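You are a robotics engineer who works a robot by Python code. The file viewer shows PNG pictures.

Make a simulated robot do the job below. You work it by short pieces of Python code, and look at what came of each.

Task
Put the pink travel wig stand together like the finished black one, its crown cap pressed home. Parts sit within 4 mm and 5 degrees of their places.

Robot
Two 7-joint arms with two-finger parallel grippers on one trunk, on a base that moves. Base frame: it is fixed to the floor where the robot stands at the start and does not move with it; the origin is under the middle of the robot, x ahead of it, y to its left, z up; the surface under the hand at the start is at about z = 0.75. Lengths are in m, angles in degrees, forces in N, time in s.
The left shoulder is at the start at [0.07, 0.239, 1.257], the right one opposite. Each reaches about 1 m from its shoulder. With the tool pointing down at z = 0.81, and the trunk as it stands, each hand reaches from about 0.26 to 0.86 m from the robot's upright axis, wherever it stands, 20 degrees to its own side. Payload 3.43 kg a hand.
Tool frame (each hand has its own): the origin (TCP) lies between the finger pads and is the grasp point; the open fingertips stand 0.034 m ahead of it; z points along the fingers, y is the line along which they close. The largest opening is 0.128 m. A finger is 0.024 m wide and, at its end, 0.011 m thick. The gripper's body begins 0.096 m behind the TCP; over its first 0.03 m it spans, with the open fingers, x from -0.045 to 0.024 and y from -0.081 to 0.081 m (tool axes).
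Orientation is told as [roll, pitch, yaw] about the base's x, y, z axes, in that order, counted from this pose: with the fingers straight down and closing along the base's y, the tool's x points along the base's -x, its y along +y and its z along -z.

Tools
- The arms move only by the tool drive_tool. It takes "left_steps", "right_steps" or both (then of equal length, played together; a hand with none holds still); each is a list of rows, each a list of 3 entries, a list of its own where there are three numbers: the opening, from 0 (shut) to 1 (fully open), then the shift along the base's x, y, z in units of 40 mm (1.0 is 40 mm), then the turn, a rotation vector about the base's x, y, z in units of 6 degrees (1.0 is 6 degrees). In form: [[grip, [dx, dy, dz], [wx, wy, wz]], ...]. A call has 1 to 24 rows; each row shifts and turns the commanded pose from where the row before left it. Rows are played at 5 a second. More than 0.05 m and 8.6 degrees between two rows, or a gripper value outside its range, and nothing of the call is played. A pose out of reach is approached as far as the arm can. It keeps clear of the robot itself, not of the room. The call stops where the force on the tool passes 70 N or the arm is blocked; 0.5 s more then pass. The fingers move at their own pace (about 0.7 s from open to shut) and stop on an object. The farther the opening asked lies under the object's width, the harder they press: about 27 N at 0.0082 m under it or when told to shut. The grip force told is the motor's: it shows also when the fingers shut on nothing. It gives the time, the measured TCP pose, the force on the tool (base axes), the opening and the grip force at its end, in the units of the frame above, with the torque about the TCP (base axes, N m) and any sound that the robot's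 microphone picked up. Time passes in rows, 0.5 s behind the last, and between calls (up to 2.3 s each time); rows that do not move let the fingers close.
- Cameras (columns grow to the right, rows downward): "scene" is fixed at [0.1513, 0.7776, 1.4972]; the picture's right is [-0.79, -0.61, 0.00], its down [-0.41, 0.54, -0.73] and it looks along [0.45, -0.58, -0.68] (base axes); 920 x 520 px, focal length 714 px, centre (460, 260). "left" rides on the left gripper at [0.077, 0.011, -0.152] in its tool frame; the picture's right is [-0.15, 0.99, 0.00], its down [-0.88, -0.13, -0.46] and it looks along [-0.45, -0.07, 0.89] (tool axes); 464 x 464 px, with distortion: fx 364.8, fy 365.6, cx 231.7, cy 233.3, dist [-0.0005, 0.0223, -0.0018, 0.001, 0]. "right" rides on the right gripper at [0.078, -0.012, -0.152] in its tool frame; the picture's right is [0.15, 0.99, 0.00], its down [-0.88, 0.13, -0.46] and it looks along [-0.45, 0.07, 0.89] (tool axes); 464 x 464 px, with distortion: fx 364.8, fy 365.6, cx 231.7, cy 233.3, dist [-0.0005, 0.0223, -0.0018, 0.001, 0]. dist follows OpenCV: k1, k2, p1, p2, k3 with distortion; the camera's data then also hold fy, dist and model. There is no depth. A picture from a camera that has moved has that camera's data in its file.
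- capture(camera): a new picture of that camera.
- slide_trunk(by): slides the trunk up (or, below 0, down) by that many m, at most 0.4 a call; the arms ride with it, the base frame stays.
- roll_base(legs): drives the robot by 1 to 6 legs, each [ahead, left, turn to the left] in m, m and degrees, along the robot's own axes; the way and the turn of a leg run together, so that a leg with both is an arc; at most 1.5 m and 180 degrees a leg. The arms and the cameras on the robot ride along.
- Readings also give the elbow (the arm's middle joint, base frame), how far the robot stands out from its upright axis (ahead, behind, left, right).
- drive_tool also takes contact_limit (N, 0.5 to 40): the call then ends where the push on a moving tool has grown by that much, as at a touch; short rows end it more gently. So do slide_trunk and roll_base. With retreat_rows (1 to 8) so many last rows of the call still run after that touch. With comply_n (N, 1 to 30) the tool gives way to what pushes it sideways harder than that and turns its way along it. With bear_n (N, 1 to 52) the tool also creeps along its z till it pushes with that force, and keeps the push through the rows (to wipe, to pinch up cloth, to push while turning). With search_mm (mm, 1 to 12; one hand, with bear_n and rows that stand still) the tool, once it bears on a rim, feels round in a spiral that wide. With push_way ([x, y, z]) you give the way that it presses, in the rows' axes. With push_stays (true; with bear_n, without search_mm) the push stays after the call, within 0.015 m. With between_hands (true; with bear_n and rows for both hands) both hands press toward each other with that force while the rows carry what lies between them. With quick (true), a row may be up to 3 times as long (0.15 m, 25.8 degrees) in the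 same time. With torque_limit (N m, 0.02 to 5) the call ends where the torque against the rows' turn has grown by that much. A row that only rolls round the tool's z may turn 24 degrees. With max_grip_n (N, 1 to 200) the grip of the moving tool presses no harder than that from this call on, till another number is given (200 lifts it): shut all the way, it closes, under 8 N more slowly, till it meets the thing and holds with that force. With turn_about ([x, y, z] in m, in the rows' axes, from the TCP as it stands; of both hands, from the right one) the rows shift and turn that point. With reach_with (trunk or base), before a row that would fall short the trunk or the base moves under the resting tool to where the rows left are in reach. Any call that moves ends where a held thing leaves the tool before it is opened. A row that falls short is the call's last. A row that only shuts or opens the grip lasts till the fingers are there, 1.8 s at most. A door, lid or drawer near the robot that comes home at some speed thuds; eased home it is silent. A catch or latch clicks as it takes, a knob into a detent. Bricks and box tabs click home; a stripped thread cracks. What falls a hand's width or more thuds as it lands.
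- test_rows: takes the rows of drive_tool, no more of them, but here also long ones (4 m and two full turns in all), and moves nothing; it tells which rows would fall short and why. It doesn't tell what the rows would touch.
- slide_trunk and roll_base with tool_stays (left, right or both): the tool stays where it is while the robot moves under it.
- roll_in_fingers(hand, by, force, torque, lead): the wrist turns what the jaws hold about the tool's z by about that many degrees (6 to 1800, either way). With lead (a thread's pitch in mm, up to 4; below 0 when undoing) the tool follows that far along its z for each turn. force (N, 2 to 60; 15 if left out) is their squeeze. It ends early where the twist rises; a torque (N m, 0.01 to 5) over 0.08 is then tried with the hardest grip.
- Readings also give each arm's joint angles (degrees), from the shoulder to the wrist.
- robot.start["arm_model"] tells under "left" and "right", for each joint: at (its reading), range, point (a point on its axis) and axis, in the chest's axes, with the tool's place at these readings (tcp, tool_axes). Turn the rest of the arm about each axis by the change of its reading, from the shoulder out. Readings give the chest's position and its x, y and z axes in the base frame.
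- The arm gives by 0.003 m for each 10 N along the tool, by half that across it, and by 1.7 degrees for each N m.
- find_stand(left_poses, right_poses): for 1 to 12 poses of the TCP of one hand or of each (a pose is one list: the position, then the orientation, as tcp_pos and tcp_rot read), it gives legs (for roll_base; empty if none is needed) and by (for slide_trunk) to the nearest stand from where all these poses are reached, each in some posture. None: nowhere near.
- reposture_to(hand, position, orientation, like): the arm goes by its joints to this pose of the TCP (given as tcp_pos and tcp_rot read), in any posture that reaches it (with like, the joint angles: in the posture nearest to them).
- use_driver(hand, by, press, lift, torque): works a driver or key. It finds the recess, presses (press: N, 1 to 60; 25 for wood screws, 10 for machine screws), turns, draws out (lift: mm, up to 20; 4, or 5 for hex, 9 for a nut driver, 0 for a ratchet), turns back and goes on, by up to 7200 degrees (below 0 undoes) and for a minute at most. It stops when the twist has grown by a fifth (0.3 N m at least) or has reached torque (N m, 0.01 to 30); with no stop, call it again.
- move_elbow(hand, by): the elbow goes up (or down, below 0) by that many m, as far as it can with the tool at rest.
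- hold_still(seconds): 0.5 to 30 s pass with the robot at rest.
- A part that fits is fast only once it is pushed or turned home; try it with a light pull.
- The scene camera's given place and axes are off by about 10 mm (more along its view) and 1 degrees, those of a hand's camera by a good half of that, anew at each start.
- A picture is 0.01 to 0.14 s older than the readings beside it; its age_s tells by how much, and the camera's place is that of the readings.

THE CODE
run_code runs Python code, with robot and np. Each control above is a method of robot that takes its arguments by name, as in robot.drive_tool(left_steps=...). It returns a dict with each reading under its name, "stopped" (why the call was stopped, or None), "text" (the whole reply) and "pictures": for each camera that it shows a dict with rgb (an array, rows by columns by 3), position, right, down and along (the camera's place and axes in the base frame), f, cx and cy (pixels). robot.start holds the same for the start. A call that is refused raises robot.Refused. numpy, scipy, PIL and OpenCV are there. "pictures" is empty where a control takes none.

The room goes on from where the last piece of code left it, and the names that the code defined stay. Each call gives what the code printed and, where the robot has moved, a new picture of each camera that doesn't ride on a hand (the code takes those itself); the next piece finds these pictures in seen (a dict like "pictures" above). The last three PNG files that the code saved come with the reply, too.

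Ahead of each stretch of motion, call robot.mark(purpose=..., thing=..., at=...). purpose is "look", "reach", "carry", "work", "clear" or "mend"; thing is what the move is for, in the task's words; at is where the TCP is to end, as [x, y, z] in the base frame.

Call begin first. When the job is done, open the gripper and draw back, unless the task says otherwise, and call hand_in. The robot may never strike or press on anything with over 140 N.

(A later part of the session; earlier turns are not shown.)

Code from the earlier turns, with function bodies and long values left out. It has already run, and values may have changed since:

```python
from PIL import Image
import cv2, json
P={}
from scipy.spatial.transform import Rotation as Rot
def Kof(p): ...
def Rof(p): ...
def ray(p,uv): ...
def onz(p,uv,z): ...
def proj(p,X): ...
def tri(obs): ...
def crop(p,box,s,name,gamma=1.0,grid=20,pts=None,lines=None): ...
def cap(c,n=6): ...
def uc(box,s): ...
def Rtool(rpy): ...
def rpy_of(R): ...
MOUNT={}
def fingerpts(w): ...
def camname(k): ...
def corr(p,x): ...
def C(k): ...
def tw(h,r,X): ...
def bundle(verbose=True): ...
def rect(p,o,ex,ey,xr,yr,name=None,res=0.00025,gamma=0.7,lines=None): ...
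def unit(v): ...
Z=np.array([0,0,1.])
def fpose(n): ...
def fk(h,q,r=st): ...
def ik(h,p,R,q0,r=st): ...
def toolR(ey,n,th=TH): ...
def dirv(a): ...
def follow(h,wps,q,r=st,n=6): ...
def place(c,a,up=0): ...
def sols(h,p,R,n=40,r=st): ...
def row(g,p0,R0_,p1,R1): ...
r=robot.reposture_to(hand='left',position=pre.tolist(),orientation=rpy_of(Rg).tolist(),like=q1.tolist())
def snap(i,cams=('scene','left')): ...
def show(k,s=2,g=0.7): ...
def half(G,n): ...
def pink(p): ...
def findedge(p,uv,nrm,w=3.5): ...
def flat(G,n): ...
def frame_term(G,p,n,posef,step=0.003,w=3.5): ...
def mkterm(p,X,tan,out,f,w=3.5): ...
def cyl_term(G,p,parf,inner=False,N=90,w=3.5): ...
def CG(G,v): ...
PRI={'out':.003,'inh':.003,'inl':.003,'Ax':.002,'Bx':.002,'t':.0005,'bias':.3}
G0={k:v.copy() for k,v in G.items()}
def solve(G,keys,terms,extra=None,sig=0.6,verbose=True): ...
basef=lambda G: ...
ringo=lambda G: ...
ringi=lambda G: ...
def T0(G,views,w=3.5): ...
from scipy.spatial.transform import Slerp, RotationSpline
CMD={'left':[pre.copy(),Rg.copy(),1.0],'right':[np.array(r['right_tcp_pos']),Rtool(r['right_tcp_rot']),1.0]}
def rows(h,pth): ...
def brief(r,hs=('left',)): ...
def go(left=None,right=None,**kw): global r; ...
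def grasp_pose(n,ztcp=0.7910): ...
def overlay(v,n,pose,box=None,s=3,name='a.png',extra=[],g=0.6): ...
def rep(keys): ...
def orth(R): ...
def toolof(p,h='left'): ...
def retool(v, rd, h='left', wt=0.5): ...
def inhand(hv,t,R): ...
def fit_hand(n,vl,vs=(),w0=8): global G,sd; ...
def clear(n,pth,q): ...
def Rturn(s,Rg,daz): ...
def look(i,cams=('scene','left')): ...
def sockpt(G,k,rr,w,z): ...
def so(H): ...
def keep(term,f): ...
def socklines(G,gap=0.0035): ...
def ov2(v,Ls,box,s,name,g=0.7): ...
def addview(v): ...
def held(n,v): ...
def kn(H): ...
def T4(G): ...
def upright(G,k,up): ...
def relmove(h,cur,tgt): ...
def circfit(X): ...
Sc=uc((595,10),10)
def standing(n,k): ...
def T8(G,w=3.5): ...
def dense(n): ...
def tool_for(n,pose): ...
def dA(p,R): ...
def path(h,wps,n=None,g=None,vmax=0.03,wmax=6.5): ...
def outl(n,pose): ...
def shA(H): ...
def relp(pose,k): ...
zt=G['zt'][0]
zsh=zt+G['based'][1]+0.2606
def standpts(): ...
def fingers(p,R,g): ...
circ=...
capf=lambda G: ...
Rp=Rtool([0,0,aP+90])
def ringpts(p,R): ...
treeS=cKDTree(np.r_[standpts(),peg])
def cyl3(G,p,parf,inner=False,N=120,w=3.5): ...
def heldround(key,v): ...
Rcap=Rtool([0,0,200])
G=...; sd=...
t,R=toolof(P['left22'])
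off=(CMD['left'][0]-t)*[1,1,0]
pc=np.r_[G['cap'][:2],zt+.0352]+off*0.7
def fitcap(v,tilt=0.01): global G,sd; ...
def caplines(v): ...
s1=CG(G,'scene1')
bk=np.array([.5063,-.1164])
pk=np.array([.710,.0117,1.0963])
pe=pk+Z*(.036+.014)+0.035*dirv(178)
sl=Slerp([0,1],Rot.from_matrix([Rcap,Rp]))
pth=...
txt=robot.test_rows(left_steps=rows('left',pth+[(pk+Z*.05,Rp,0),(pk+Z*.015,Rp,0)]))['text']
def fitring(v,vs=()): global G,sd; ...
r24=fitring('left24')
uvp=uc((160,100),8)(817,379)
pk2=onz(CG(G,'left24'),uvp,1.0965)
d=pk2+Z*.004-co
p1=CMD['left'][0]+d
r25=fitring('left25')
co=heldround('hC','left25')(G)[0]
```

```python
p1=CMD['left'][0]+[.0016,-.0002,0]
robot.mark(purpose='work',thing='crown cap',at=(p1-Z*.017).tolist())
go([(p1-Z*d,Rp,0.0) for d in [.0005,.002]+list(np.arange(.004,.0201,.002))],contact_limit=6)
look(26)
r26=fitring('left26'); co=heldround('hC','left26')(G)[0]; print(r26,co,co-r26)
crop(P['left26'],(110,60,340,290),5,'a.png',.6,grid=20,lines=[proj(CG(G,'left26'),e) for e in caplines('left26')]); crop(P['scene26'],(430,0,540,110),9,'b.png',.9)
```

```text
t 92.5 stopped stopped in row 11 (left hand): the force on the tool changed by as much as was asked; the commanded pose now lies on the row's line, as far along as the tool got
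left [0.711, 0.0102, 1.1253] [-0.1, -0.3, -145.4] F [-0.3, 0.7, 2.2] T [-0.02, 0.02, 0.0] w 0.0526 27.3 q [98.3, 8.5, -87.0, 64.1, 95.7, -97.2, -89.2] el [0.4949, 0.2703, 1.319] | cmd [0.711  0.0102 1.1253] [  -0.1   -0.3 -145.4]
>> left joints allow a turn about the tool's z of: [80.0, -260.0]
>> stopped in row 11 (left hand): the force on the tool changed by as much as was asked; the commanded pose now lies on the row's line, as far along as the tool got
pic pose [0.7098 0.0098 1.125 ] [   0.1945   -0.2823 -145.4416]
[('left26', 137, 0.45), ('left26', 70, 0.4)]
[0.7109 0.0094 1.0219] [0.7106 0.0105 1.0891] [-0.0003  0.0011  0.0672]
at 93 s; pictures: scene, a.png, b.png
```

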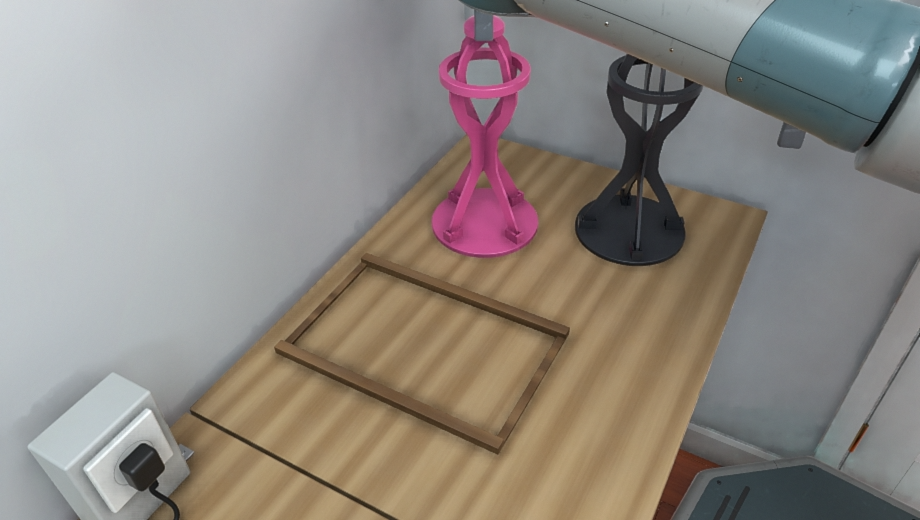

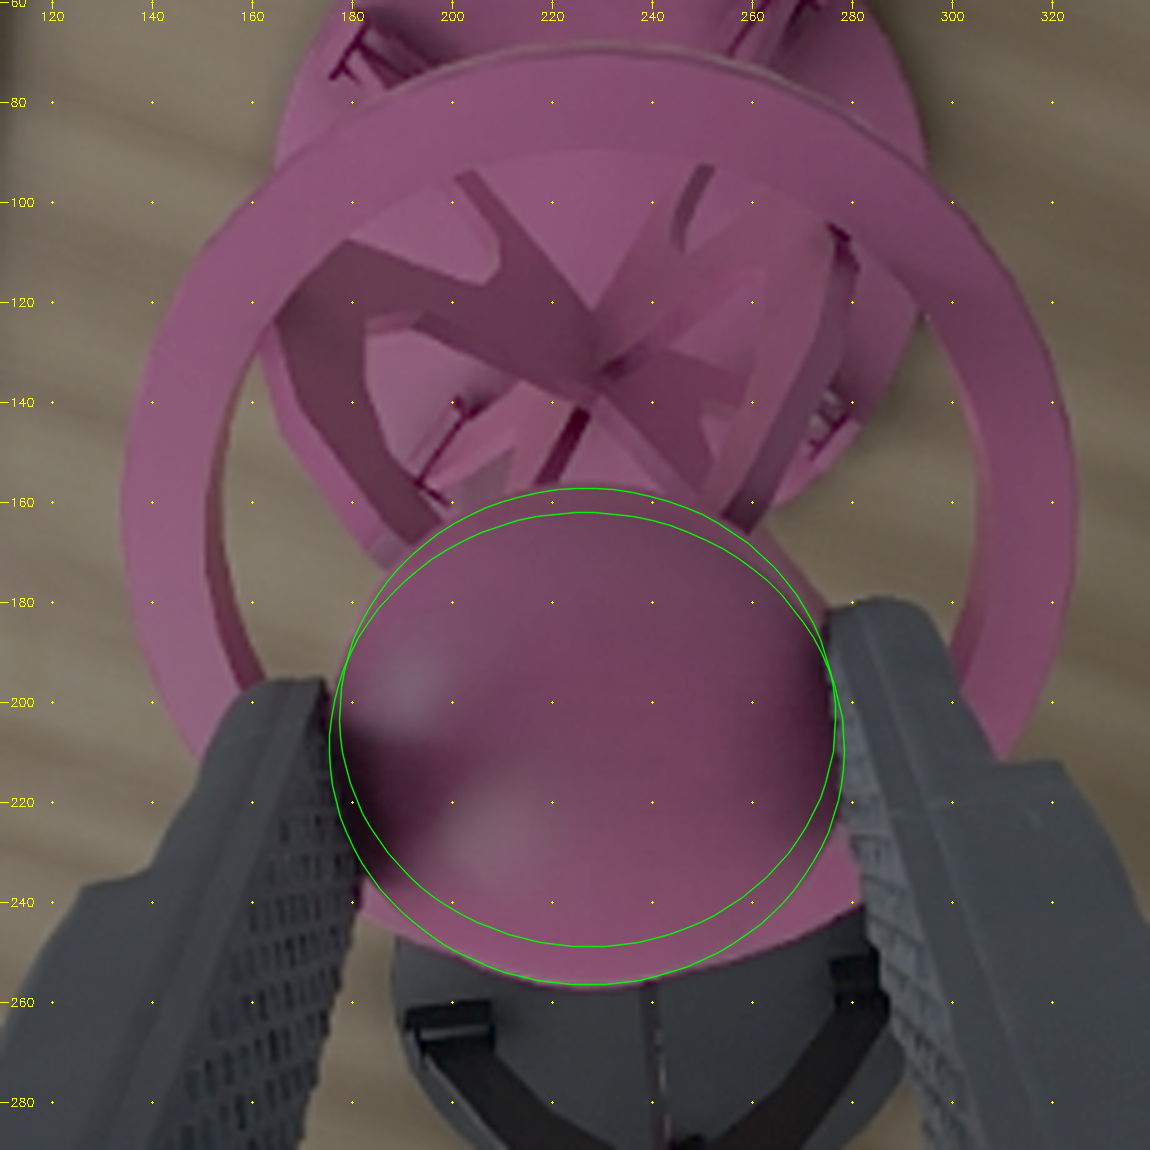

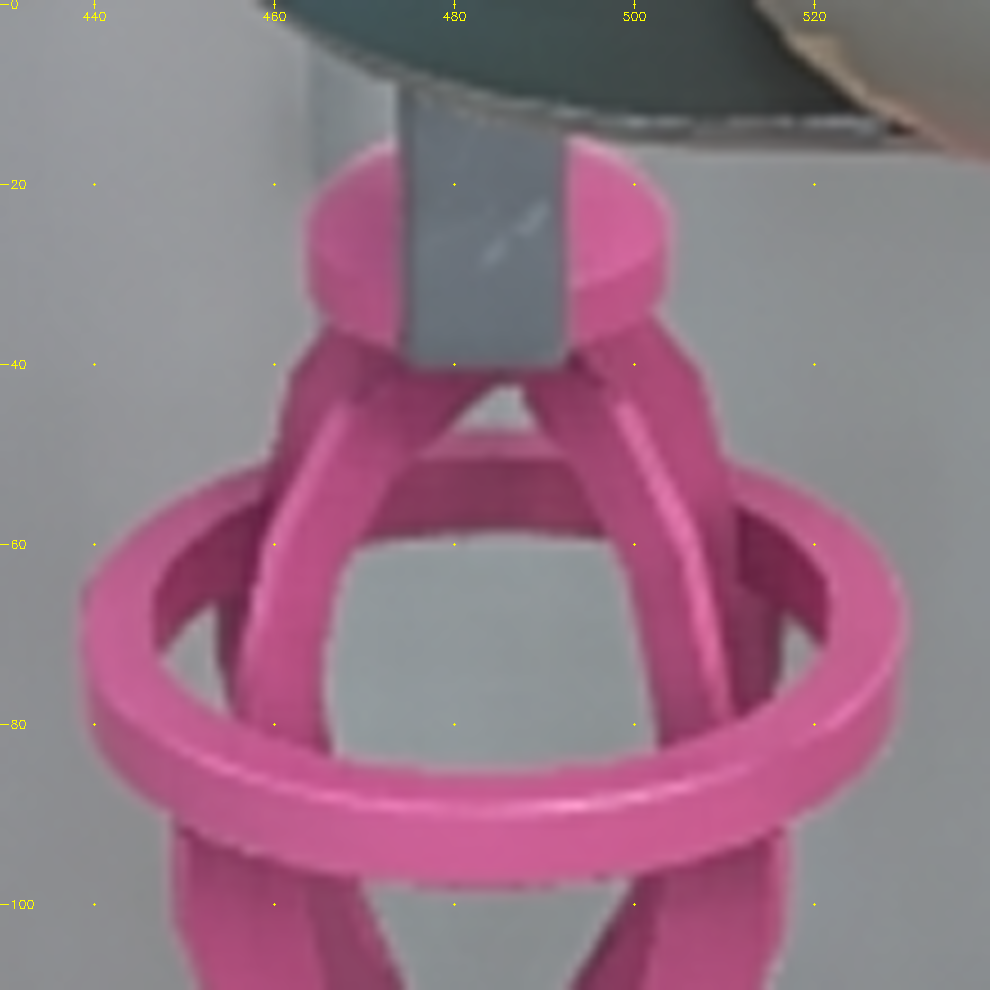

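```python
p0,Rc,_=CMD['left']
robot.mark(purpose='work',thing='crown cap',at=(p0-Z*.003).tolist())
go([(p0,Rc,0.0)]*4,bear_n=24)
look(27)
r27=fitring('left27'); co=heldround('hC','left27')(G)[0]; print(r27,co,co-r27)
crop(P['left27'],(110,60,340,290),5,'a.png',.6,grid=20,lines=[proj(CG(G,'left27'),e) for e in caplines('left27')]); crop(P['scene27'],(430,0,540,110),9,'b.png',.9)
```

```text
t 93.7 stopped None
left [0.7104, 0.0101, 1.124] [0.0, -0.2, -145.5] F [0.0, 1.0, 21.6] T [-0.04, 0.1, -0.06] w 0.0526 26.5 q [98.0, 8.2, -87.0, 63.7, 95.3, -97.1, -89.5] el [0.4939, 0.2694, 1.3138] | cmd [0.711  0.0102 1.1253] [  -0.1   -0.3 -145.4]
>> left joints allow a turn about the tool's z of: [80.0, -260.0]
>> heard: snap
pic pose [0.7094 0.0116 1.1233] [   0.1664   -0.1871 -145.5113]
[('left27', 138, 0.41), ('left27', 69, 0.33)]
[0.7111 0.0103 1.0218] [0.7101 0.0113 1.0877] [-0.001   0.0011  0.0659]
at 94 s; pictures: scene, a.png, b.png
```

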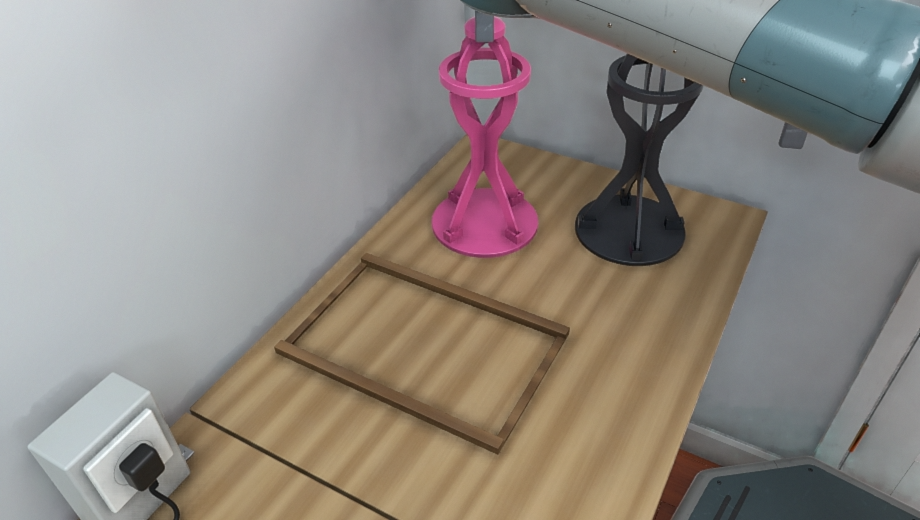

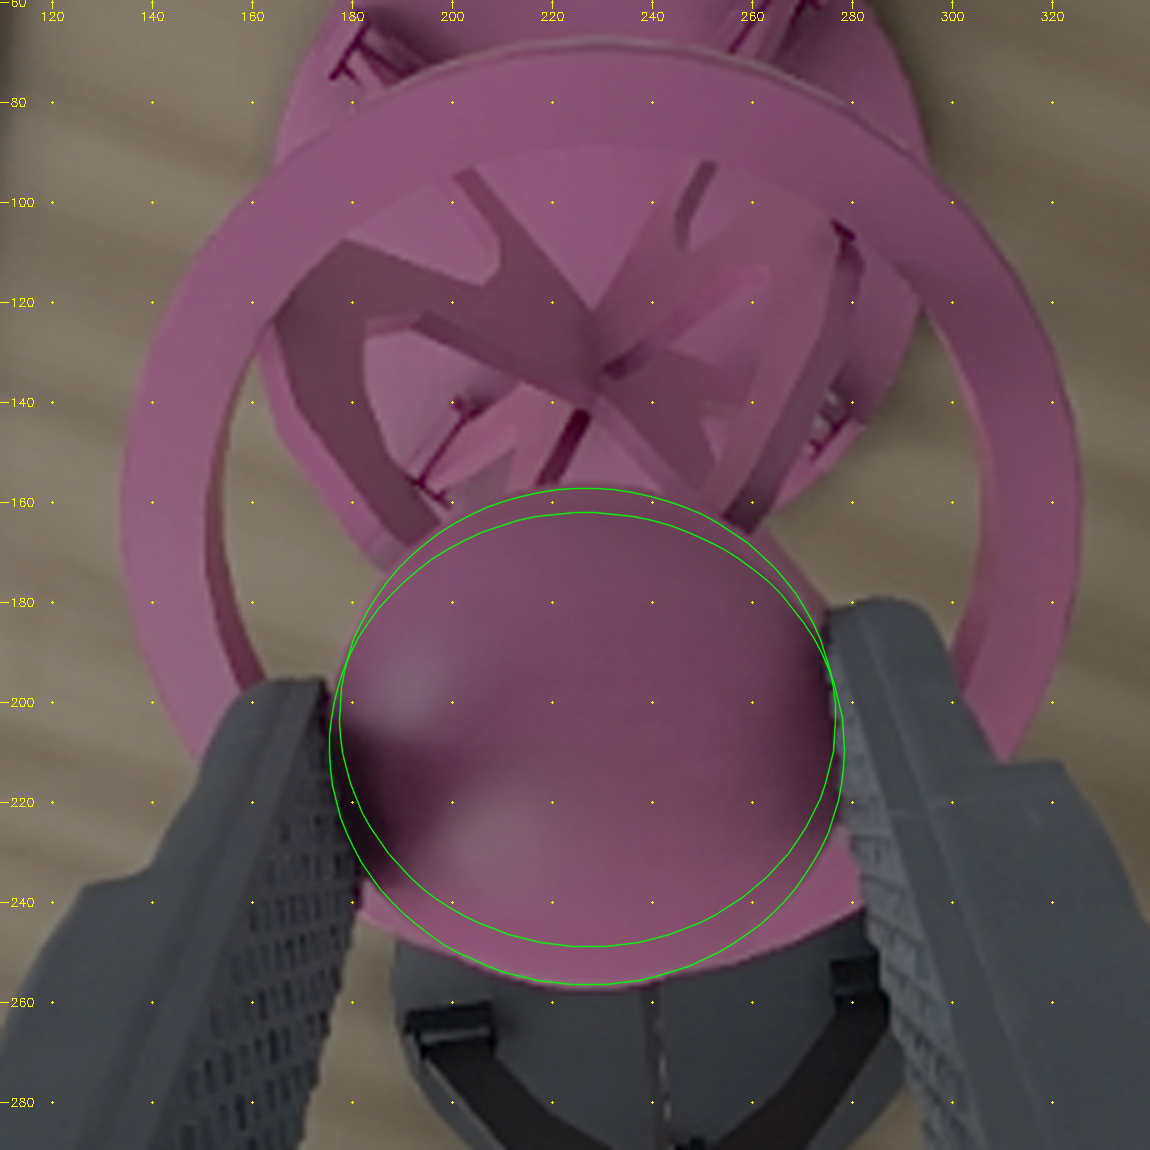

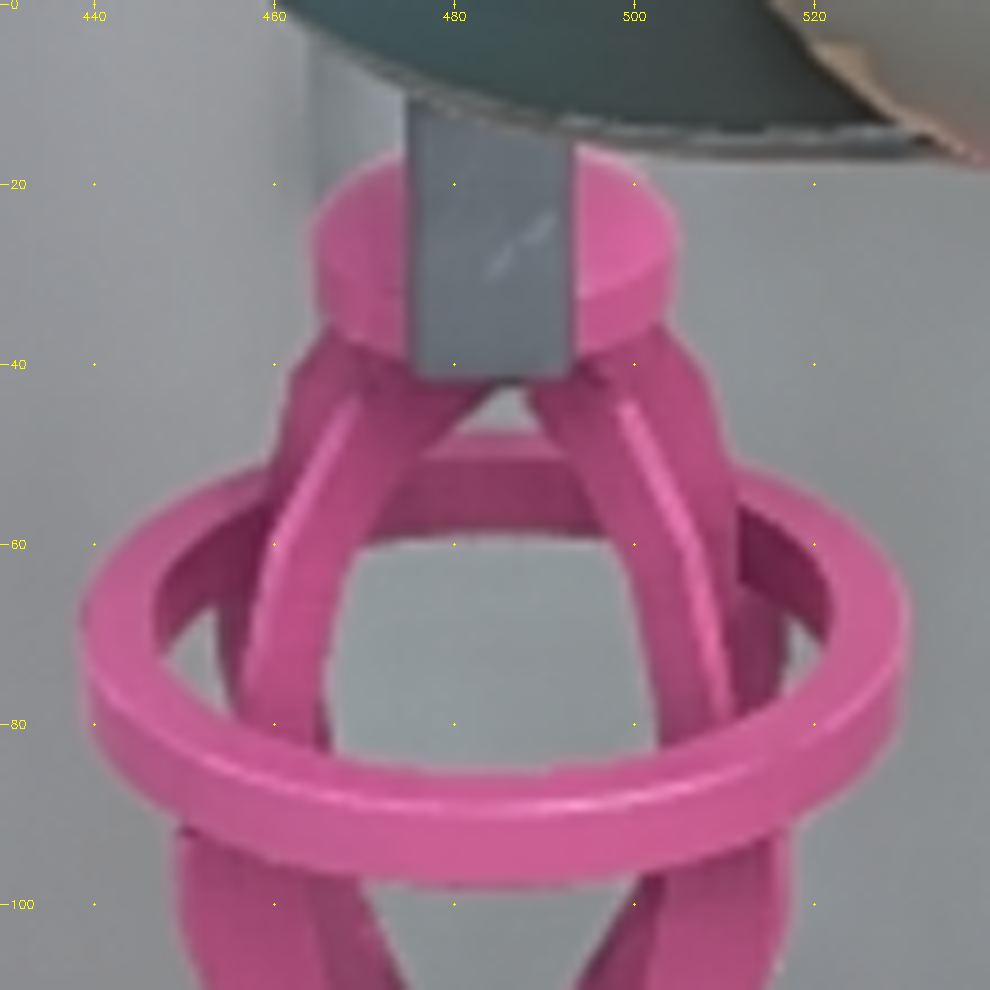

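```python
p0,Rc,_=CMD['left']
robot.mark(purpose='work',thing='crown cap',at=(p0+Z*.003).tolist())
go([(p0+Z*.002,Rc,0.0)]+[(p0+Z*.004,Rc,0.0)]*3)
look(28)
r28=fitring('left28'); co=heldround('hC','left28')(G)[0]; print(r28,co,co-r28)
Image.fromarray(np.hstack([cv2.resize(P['scene%d'%i]['rgb'][0:265,420:550],None,fx=5,fy=5,interpolation=cv2.INTER_CUBIC) for i in(27,28)])).save('a.png')
```

```text
t 94.5 stopped None
left [0.7112, 0.0095, 1.1229] [-0.1, -0.2, -145.5] F [-0.7, 1.1, 16.0] T [-0.02, 0.01, -0.02] w 0.0526 26.7 q [98.0, 8.2, -86.8, 63.7, 95.2, -97.3, -89.5] el [0.4947, 0.2664, 1.3162] | cmd [0.711  0.0102 1.1293] [  -0.1   -0.3 -145.4]
>> left joints allow a turn about the tool's z of: [80.0, -260.0]
pic pose [0.7098 0.0113 1.1217] [   0.0575   -0.161  -145.4627]
[('left28', 146, 0.51), ('left28', 70, 0.41)]
[0.7111 0.01   1.0205] [0.7107 0.0109 1.0863] [-0.0004  0.001   0.0658]
at 95 s; pictures: scene, a.png
```

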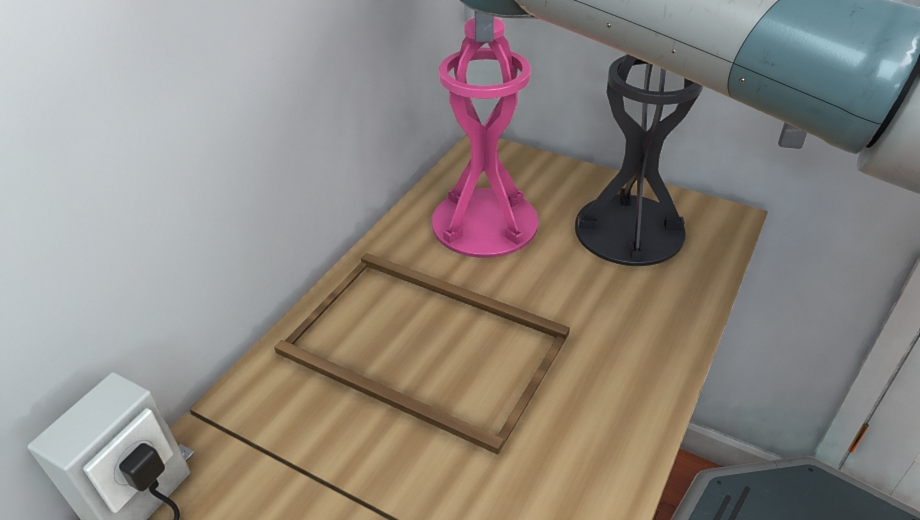

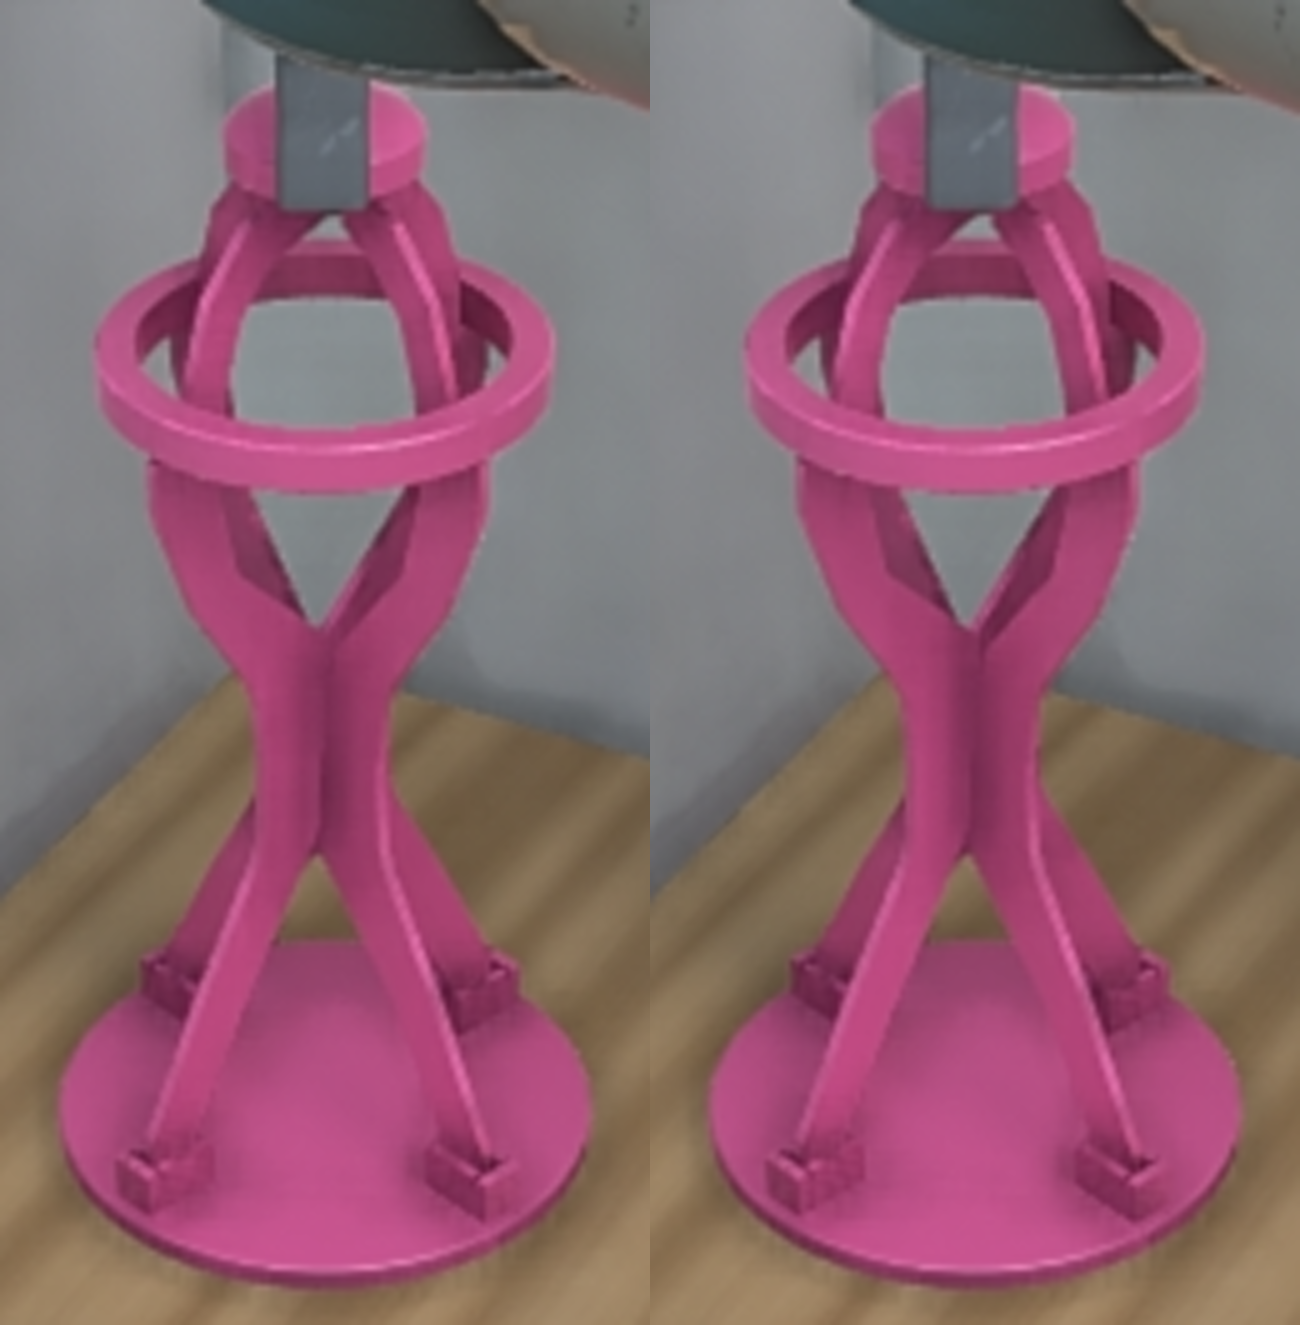

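```python
p0,Rc,_=CMD['left']
robot.mark(purpose='work',thing='crown cap',at=[.711,.010,1.127])
go([(p0+Z*d,Rc,0.0) for d in(.005,.009,.012,.0135,.0135,.0135)])
look(29)
r29=fitring('left29'); co=heldround('hC','left29')(G)[0]; print(r29,co,co-r29)
Image.fromarray(np.hstack([cv2.resize(P['scene%d'%i]['rgb'][0:265,420:550],None,fx=5,fy=5,interpolation=cv2.INTER_CUBIC) for i in(28,29)])).save('a.png')
```

```text
t 95.8 stopped None
left [0.7107, 0.0106, 1.1286] [-0.2, -0.2, -145.4] F [0.1, 0.5, -1.0] T [-0.02, 0.01, 0.0] w 0.0526 27.6 q [98.4, 8.1, -86.4, 63.6, 95.3, -98.0, -89.3] el [0.4919, 0.2658, 1.3186] | cmd [0.711  0.0102 1.1428] [  -0.1   -0.3 -145.4]
>> left joints allow a turn about the tool's z of: [80.0, -260.0]
pic pose [0.7101 0.0116 1.1273] [  -0.2194   -0.0921 -145.514 ]
[('left29', 147, 0.49), ('left29', 70, 0.43)]
[0.7106 0.0111 1.0261] [0.7106 0.0117 1.0919] [-0.      0.0007  0.0659]
at 96 s; pictures: scene, a.png
```

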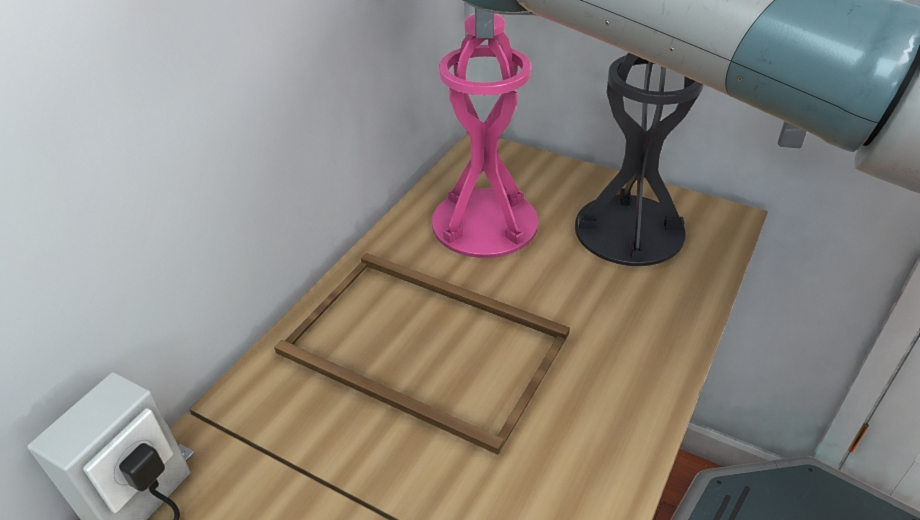

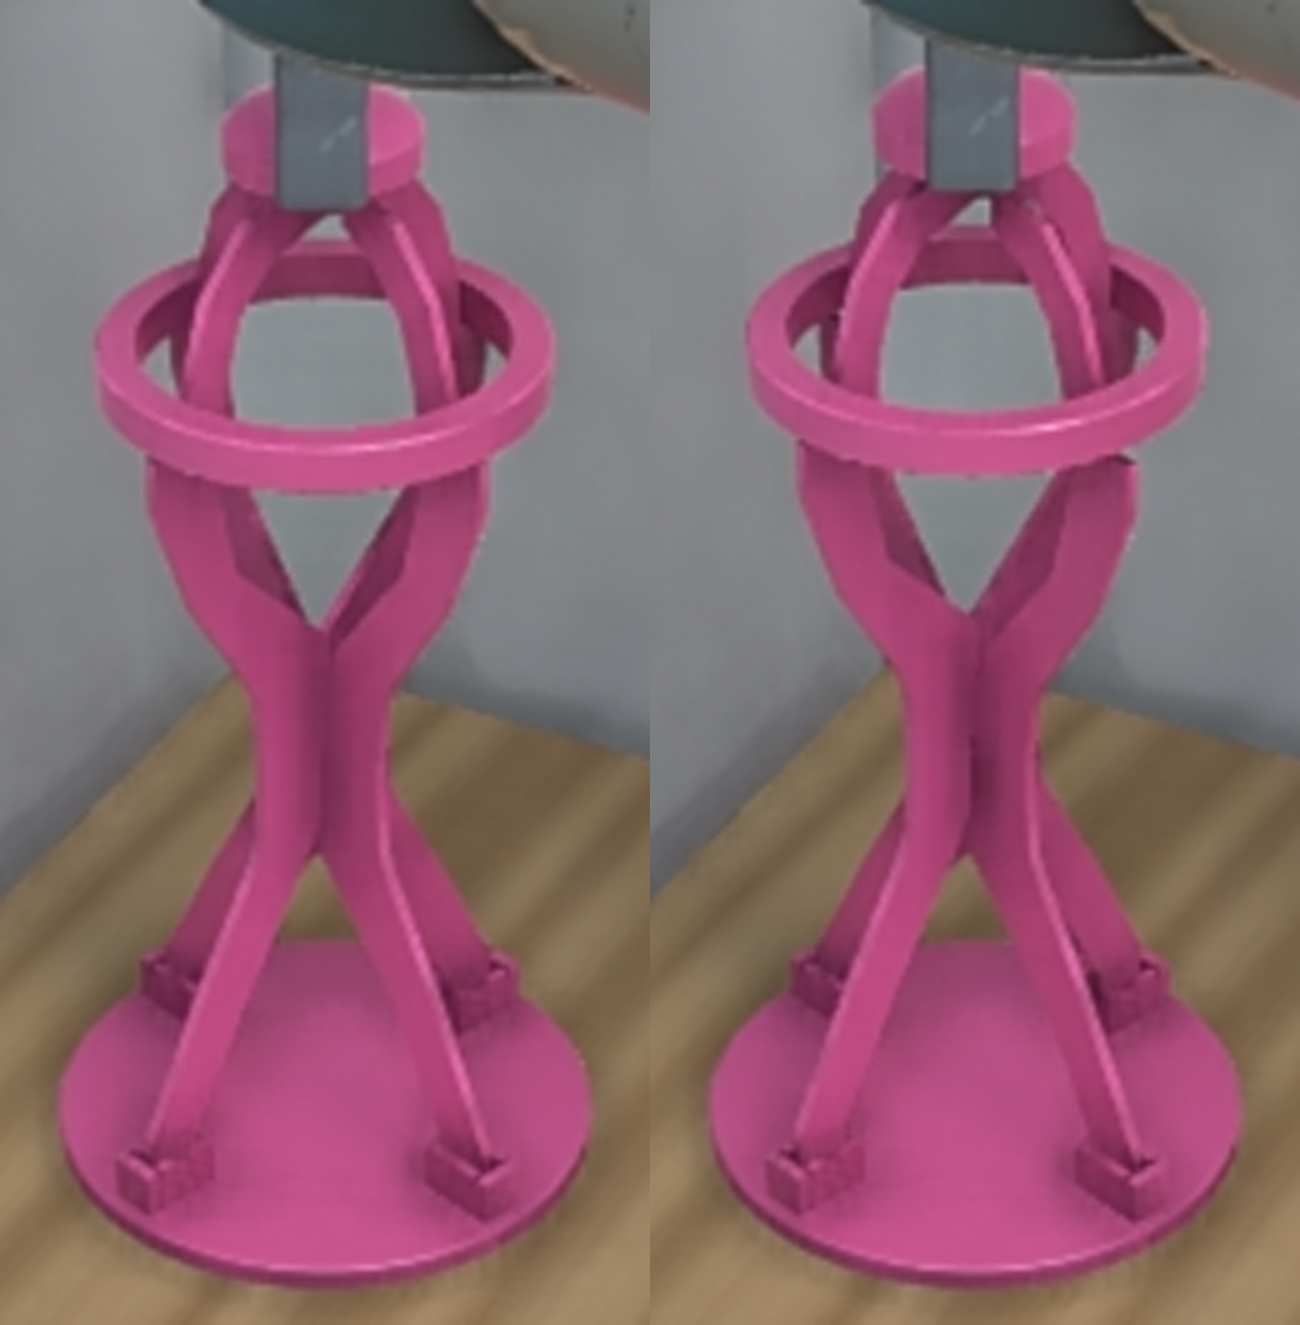

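```python
CMD['left'][0]=np.array([.7107,.0106,1.1285]); p0,Rc,_=CMD['left']
robot.mark(purpose='work',thing='crown cap',at=[.711,.010,1.123])
go([(p0-Z*d,Rc,0.0) for d in(.002,.0045,.007,.009,.009)])
if r['left_tcp_pos'][2]<1.1253 and r['left_ft_force'][2]>1.5:
    p0=CMD['left'][0]; pe=np.array([.55,.24,1.13])
    robot.mark(purpose='clear',thing='pink wig stand',at=pe.tolist())
    go([(p0+Z*.002,Rc,.62),(p0+Z*.003,Rc,.62)]+path('left',[(p0+Z*.04,Rc),(p0+Z*.048+.07*dirv(125),Rc),(pe,Rc)],n=14,g=.62))
    look(30); print(r['right_elbow'],r['stands out'])
    show('left30',2); crop(P['scene30'],(410,0,720,275),5,'c.png',.8)
```

```text
t 96.9 stopped None
left [0.7103, 0.0099, 1.124] [-0.1, -0.1, -145.4] F [-0.8, 0.7, 5.2] T [-0.04, 0.01, -0.01] w 0.0526 26.9 q [97.9, 8.2, -86.5, 63.9, 94.9, -97.7, -89.3] el [0.4932, 0.2687, 1.3144] | cmd [0.7107 0.0106 1.1195] [  -0.1   -0.3 -145.4]
>> left joints allow a turn about the tool's z of: [80.0, -260.0]
t 100.6 stopped None
left [0.5501, 0.2407, 1.1299] [0.0, -0.3, -145.4] F [0.5, -0.2, 0.1] T [0.0, -0.03, 0.01] w 0.0796 0.0 q [98.9, 46.7, -83.7, 111.7, 100.5, -99.5, -79.3] el [0.3828, 0.5291, 1.3085] | cmd [0.55 0.24 1.13] [  -0.1   -0.3 -145.4]
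>> left joints allow a turn about the tool's z of: [90.0, -250.0]
pic pose [0.5477 0.2428 1.1291] [   0.0481   -0.2233 -145.5606]
[0.3201, -0.246, 1.6076] [0.644, 0.299, 0.604, 0.333]
at 101 s; pictures: scene, left30.png, c.png
```

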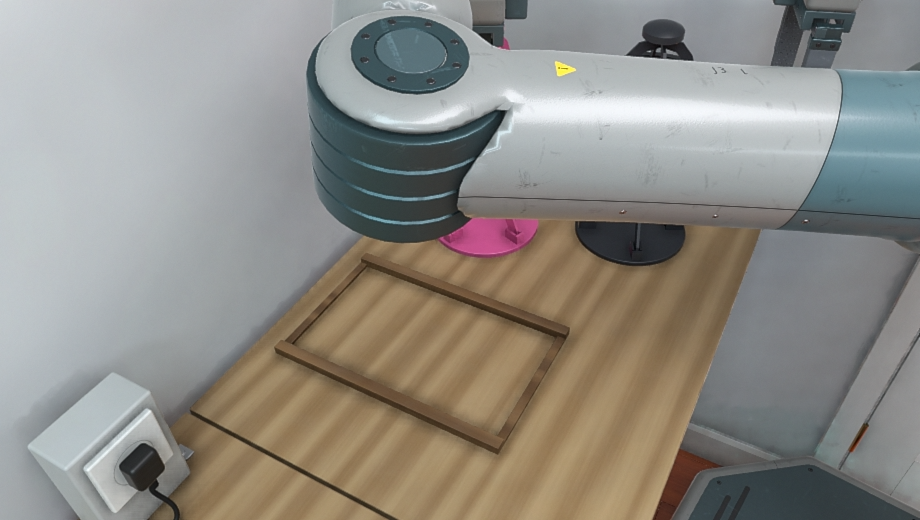

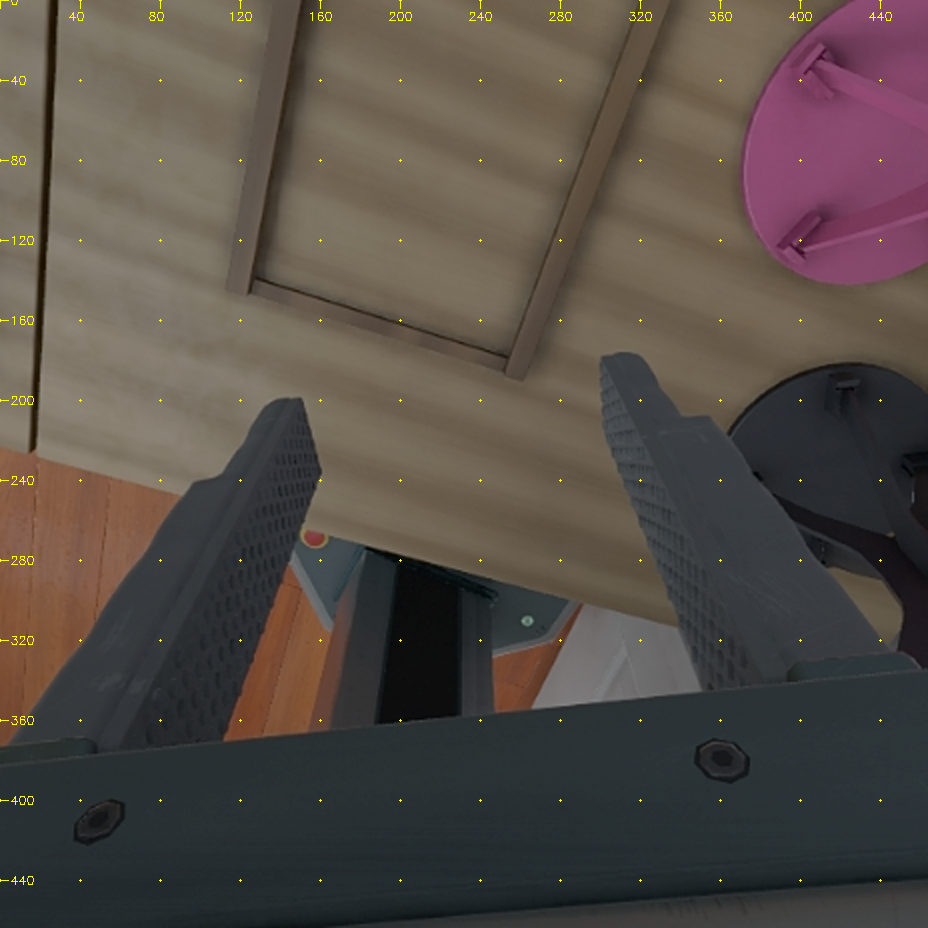

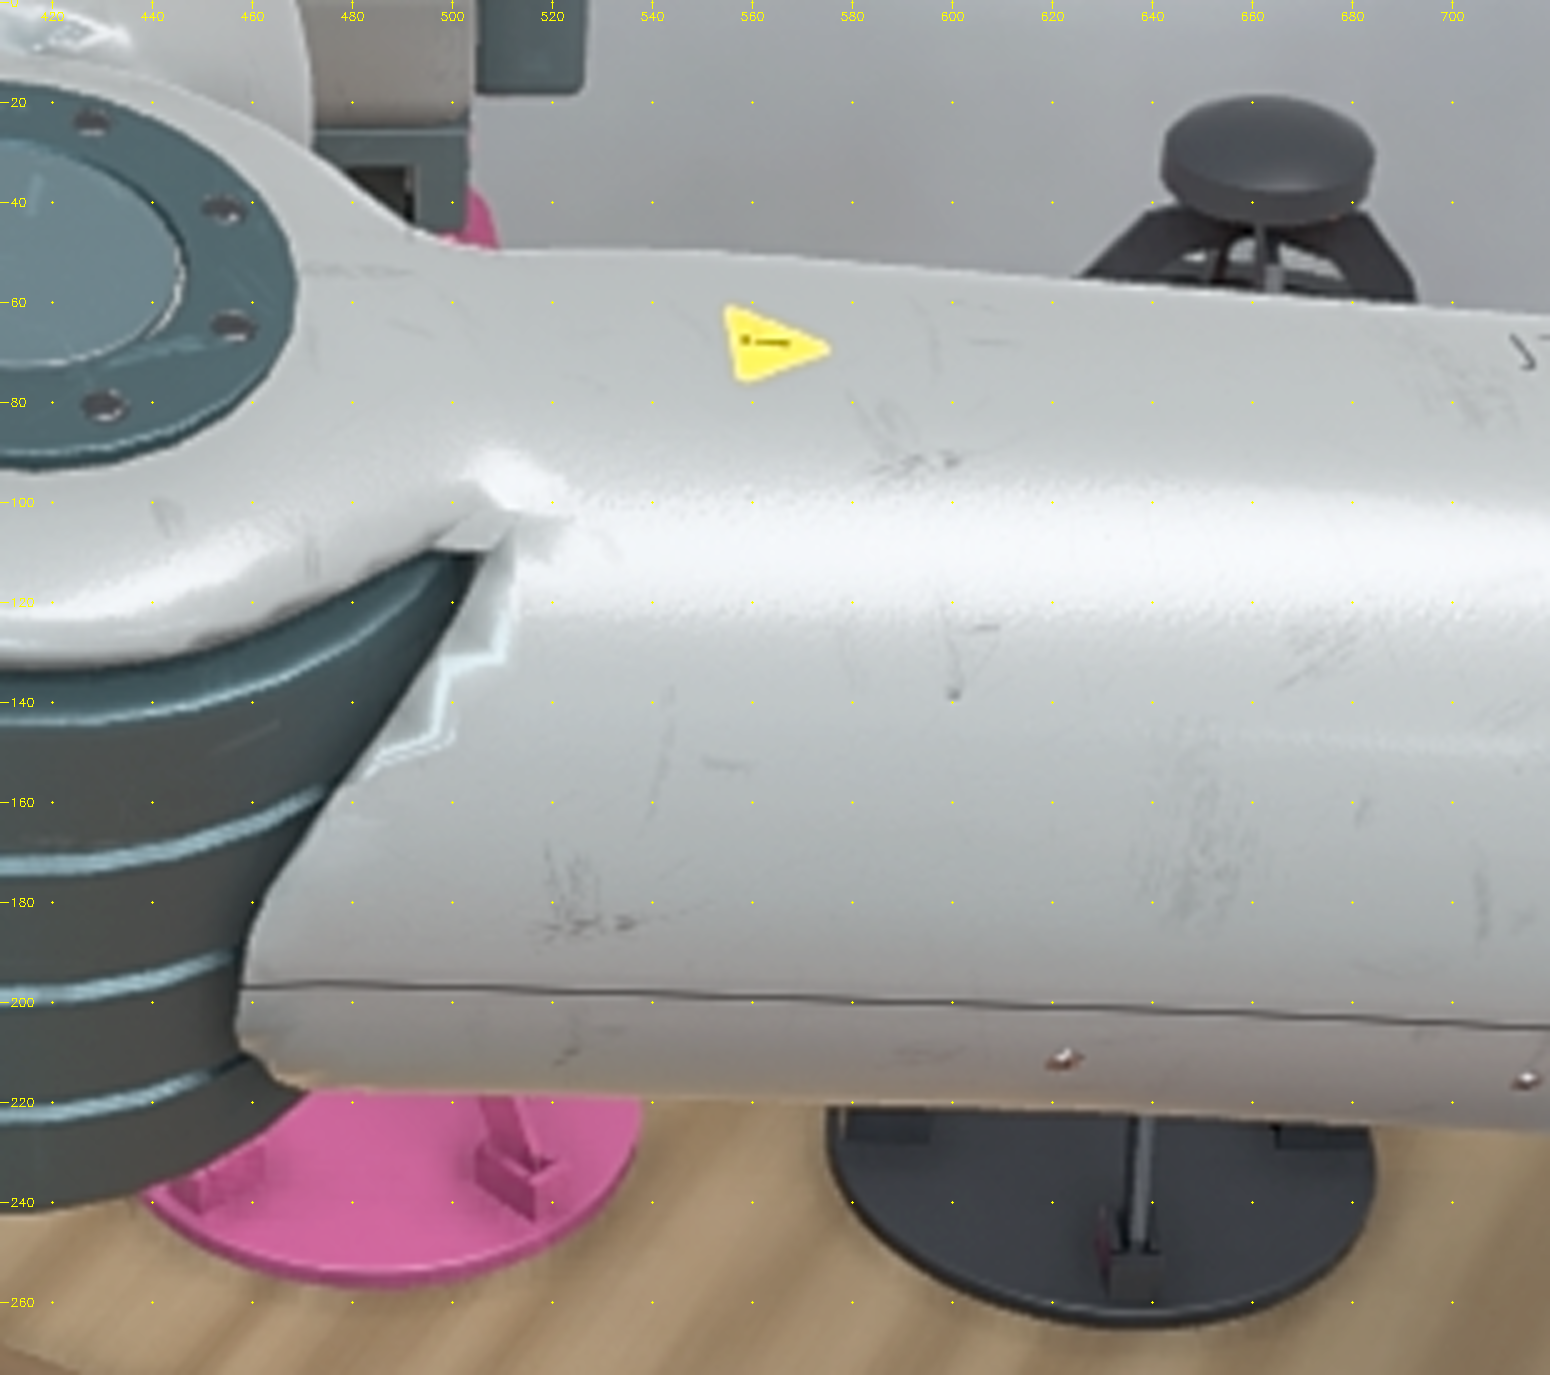

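```python
pe=np.array([.40,.30,.89])
q,e=ik('left',pe,Rc,np.array([72,58,-100,130,65,-80,-70.]),r); pts=fk('left',q,r)[2]; print(q.round(0),proj(CG(G,'scene1'),[pts[3],pts[5],pe+Rc@MOUNT['left'][1]]))
robot.mark(purpose='clear',thing='pink wig stand',at=pe.tolist())
go(path('left',[(pe,Rc)],n=11,g=1.0))
look(31)
crop(P['scene31'],(410,0,720,275),5,'c.png',.8)
c=CG(G,'scene31')
G['rs']=np.array([0,0,.711,.011,zsh]); G0['rs']=G['rs'].copy(); PRI['rs']=np.array([.1,.1,.002,.002,.02])
G['cs']=np.array([0,0,.711,.011,1.085]); G0['cs']=G['cs'].copy(); PRI['cs']=np.array([.02,.02,.002,.002,.02])
rp=lambda x:(x[2:],Rot.from_rotvec([x[0],x[1],0]).as_matrix())
for it in range(3):
    T=[('scene31',cyl3(G,c,lambda G,i=i:(*rp(G['rs']),G['ringd'][i],G['ringd'][2]),bool(i),N=240)) for i in(0,1)]+[('scene31',cyl3(G,c,lambda G:(*rp(G['cs']),G['cap'][2],G['cap'][3]))),('scene31',cyl_term(G,c,basef))]
    G,sd=solve(G,['rs','cs','base'],T,verbose=it==2)
rep(['rs','cs','base']); print(zsh)
d=np.abs(pink(P['scene31'])-pink(P['scene22']))[0:275,410:560]; Image.fromarray(np.clip(d*1000,0,255).astype(np.uint8)).resize((600,1100)).save('a.png')
```

```text
[ 75.  64. -98. 136.  70. -80. -71.] [[478.3963 443.9569]
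 [573.7967 183.9314]
 [487.63   244.4107]]
t 103.4 stopped None
left [0.3992, 0.3007, 0.8904] [-0.1, -0.4, -145.4] F [-0.2, 0.0, 0.2] T [0.03, 0.06, 0.0] w 0.1278 0.0 q [74.2, 63.8, -95.9, 136.4, 70.6, -81.4, -71.1] el [0.2788, 0.6082, 1.1912] | cmd [0.4  0.3  0.89] [  -0.1   -0.3 -145.4]
>> left joints allow a turn about the tool's z of: [100.0, -250.0]
pic pose [0.3984 0.3012 0.8887] [  -0.0575   -0.2534 -145.4889]
[('scene31', 158, 0.21), ('scene31', 108, 0.35), ('scene31', 79, 0.48), ('scene31', 34, 0.12)]
rs [  -4.    -0.8  714.2    6.2 1017. ] [2.2 2.3 0.7 1.  0.6]
cs [ -39.4  -35.2  712.6    9.5 1085.5] [12.1 12.   1.2  1.6  0.9]
base [710.4  11.4] [0.4 0.3]
1.0191993177761003
at 103 s; pictures: scene, c.png, a.png
```

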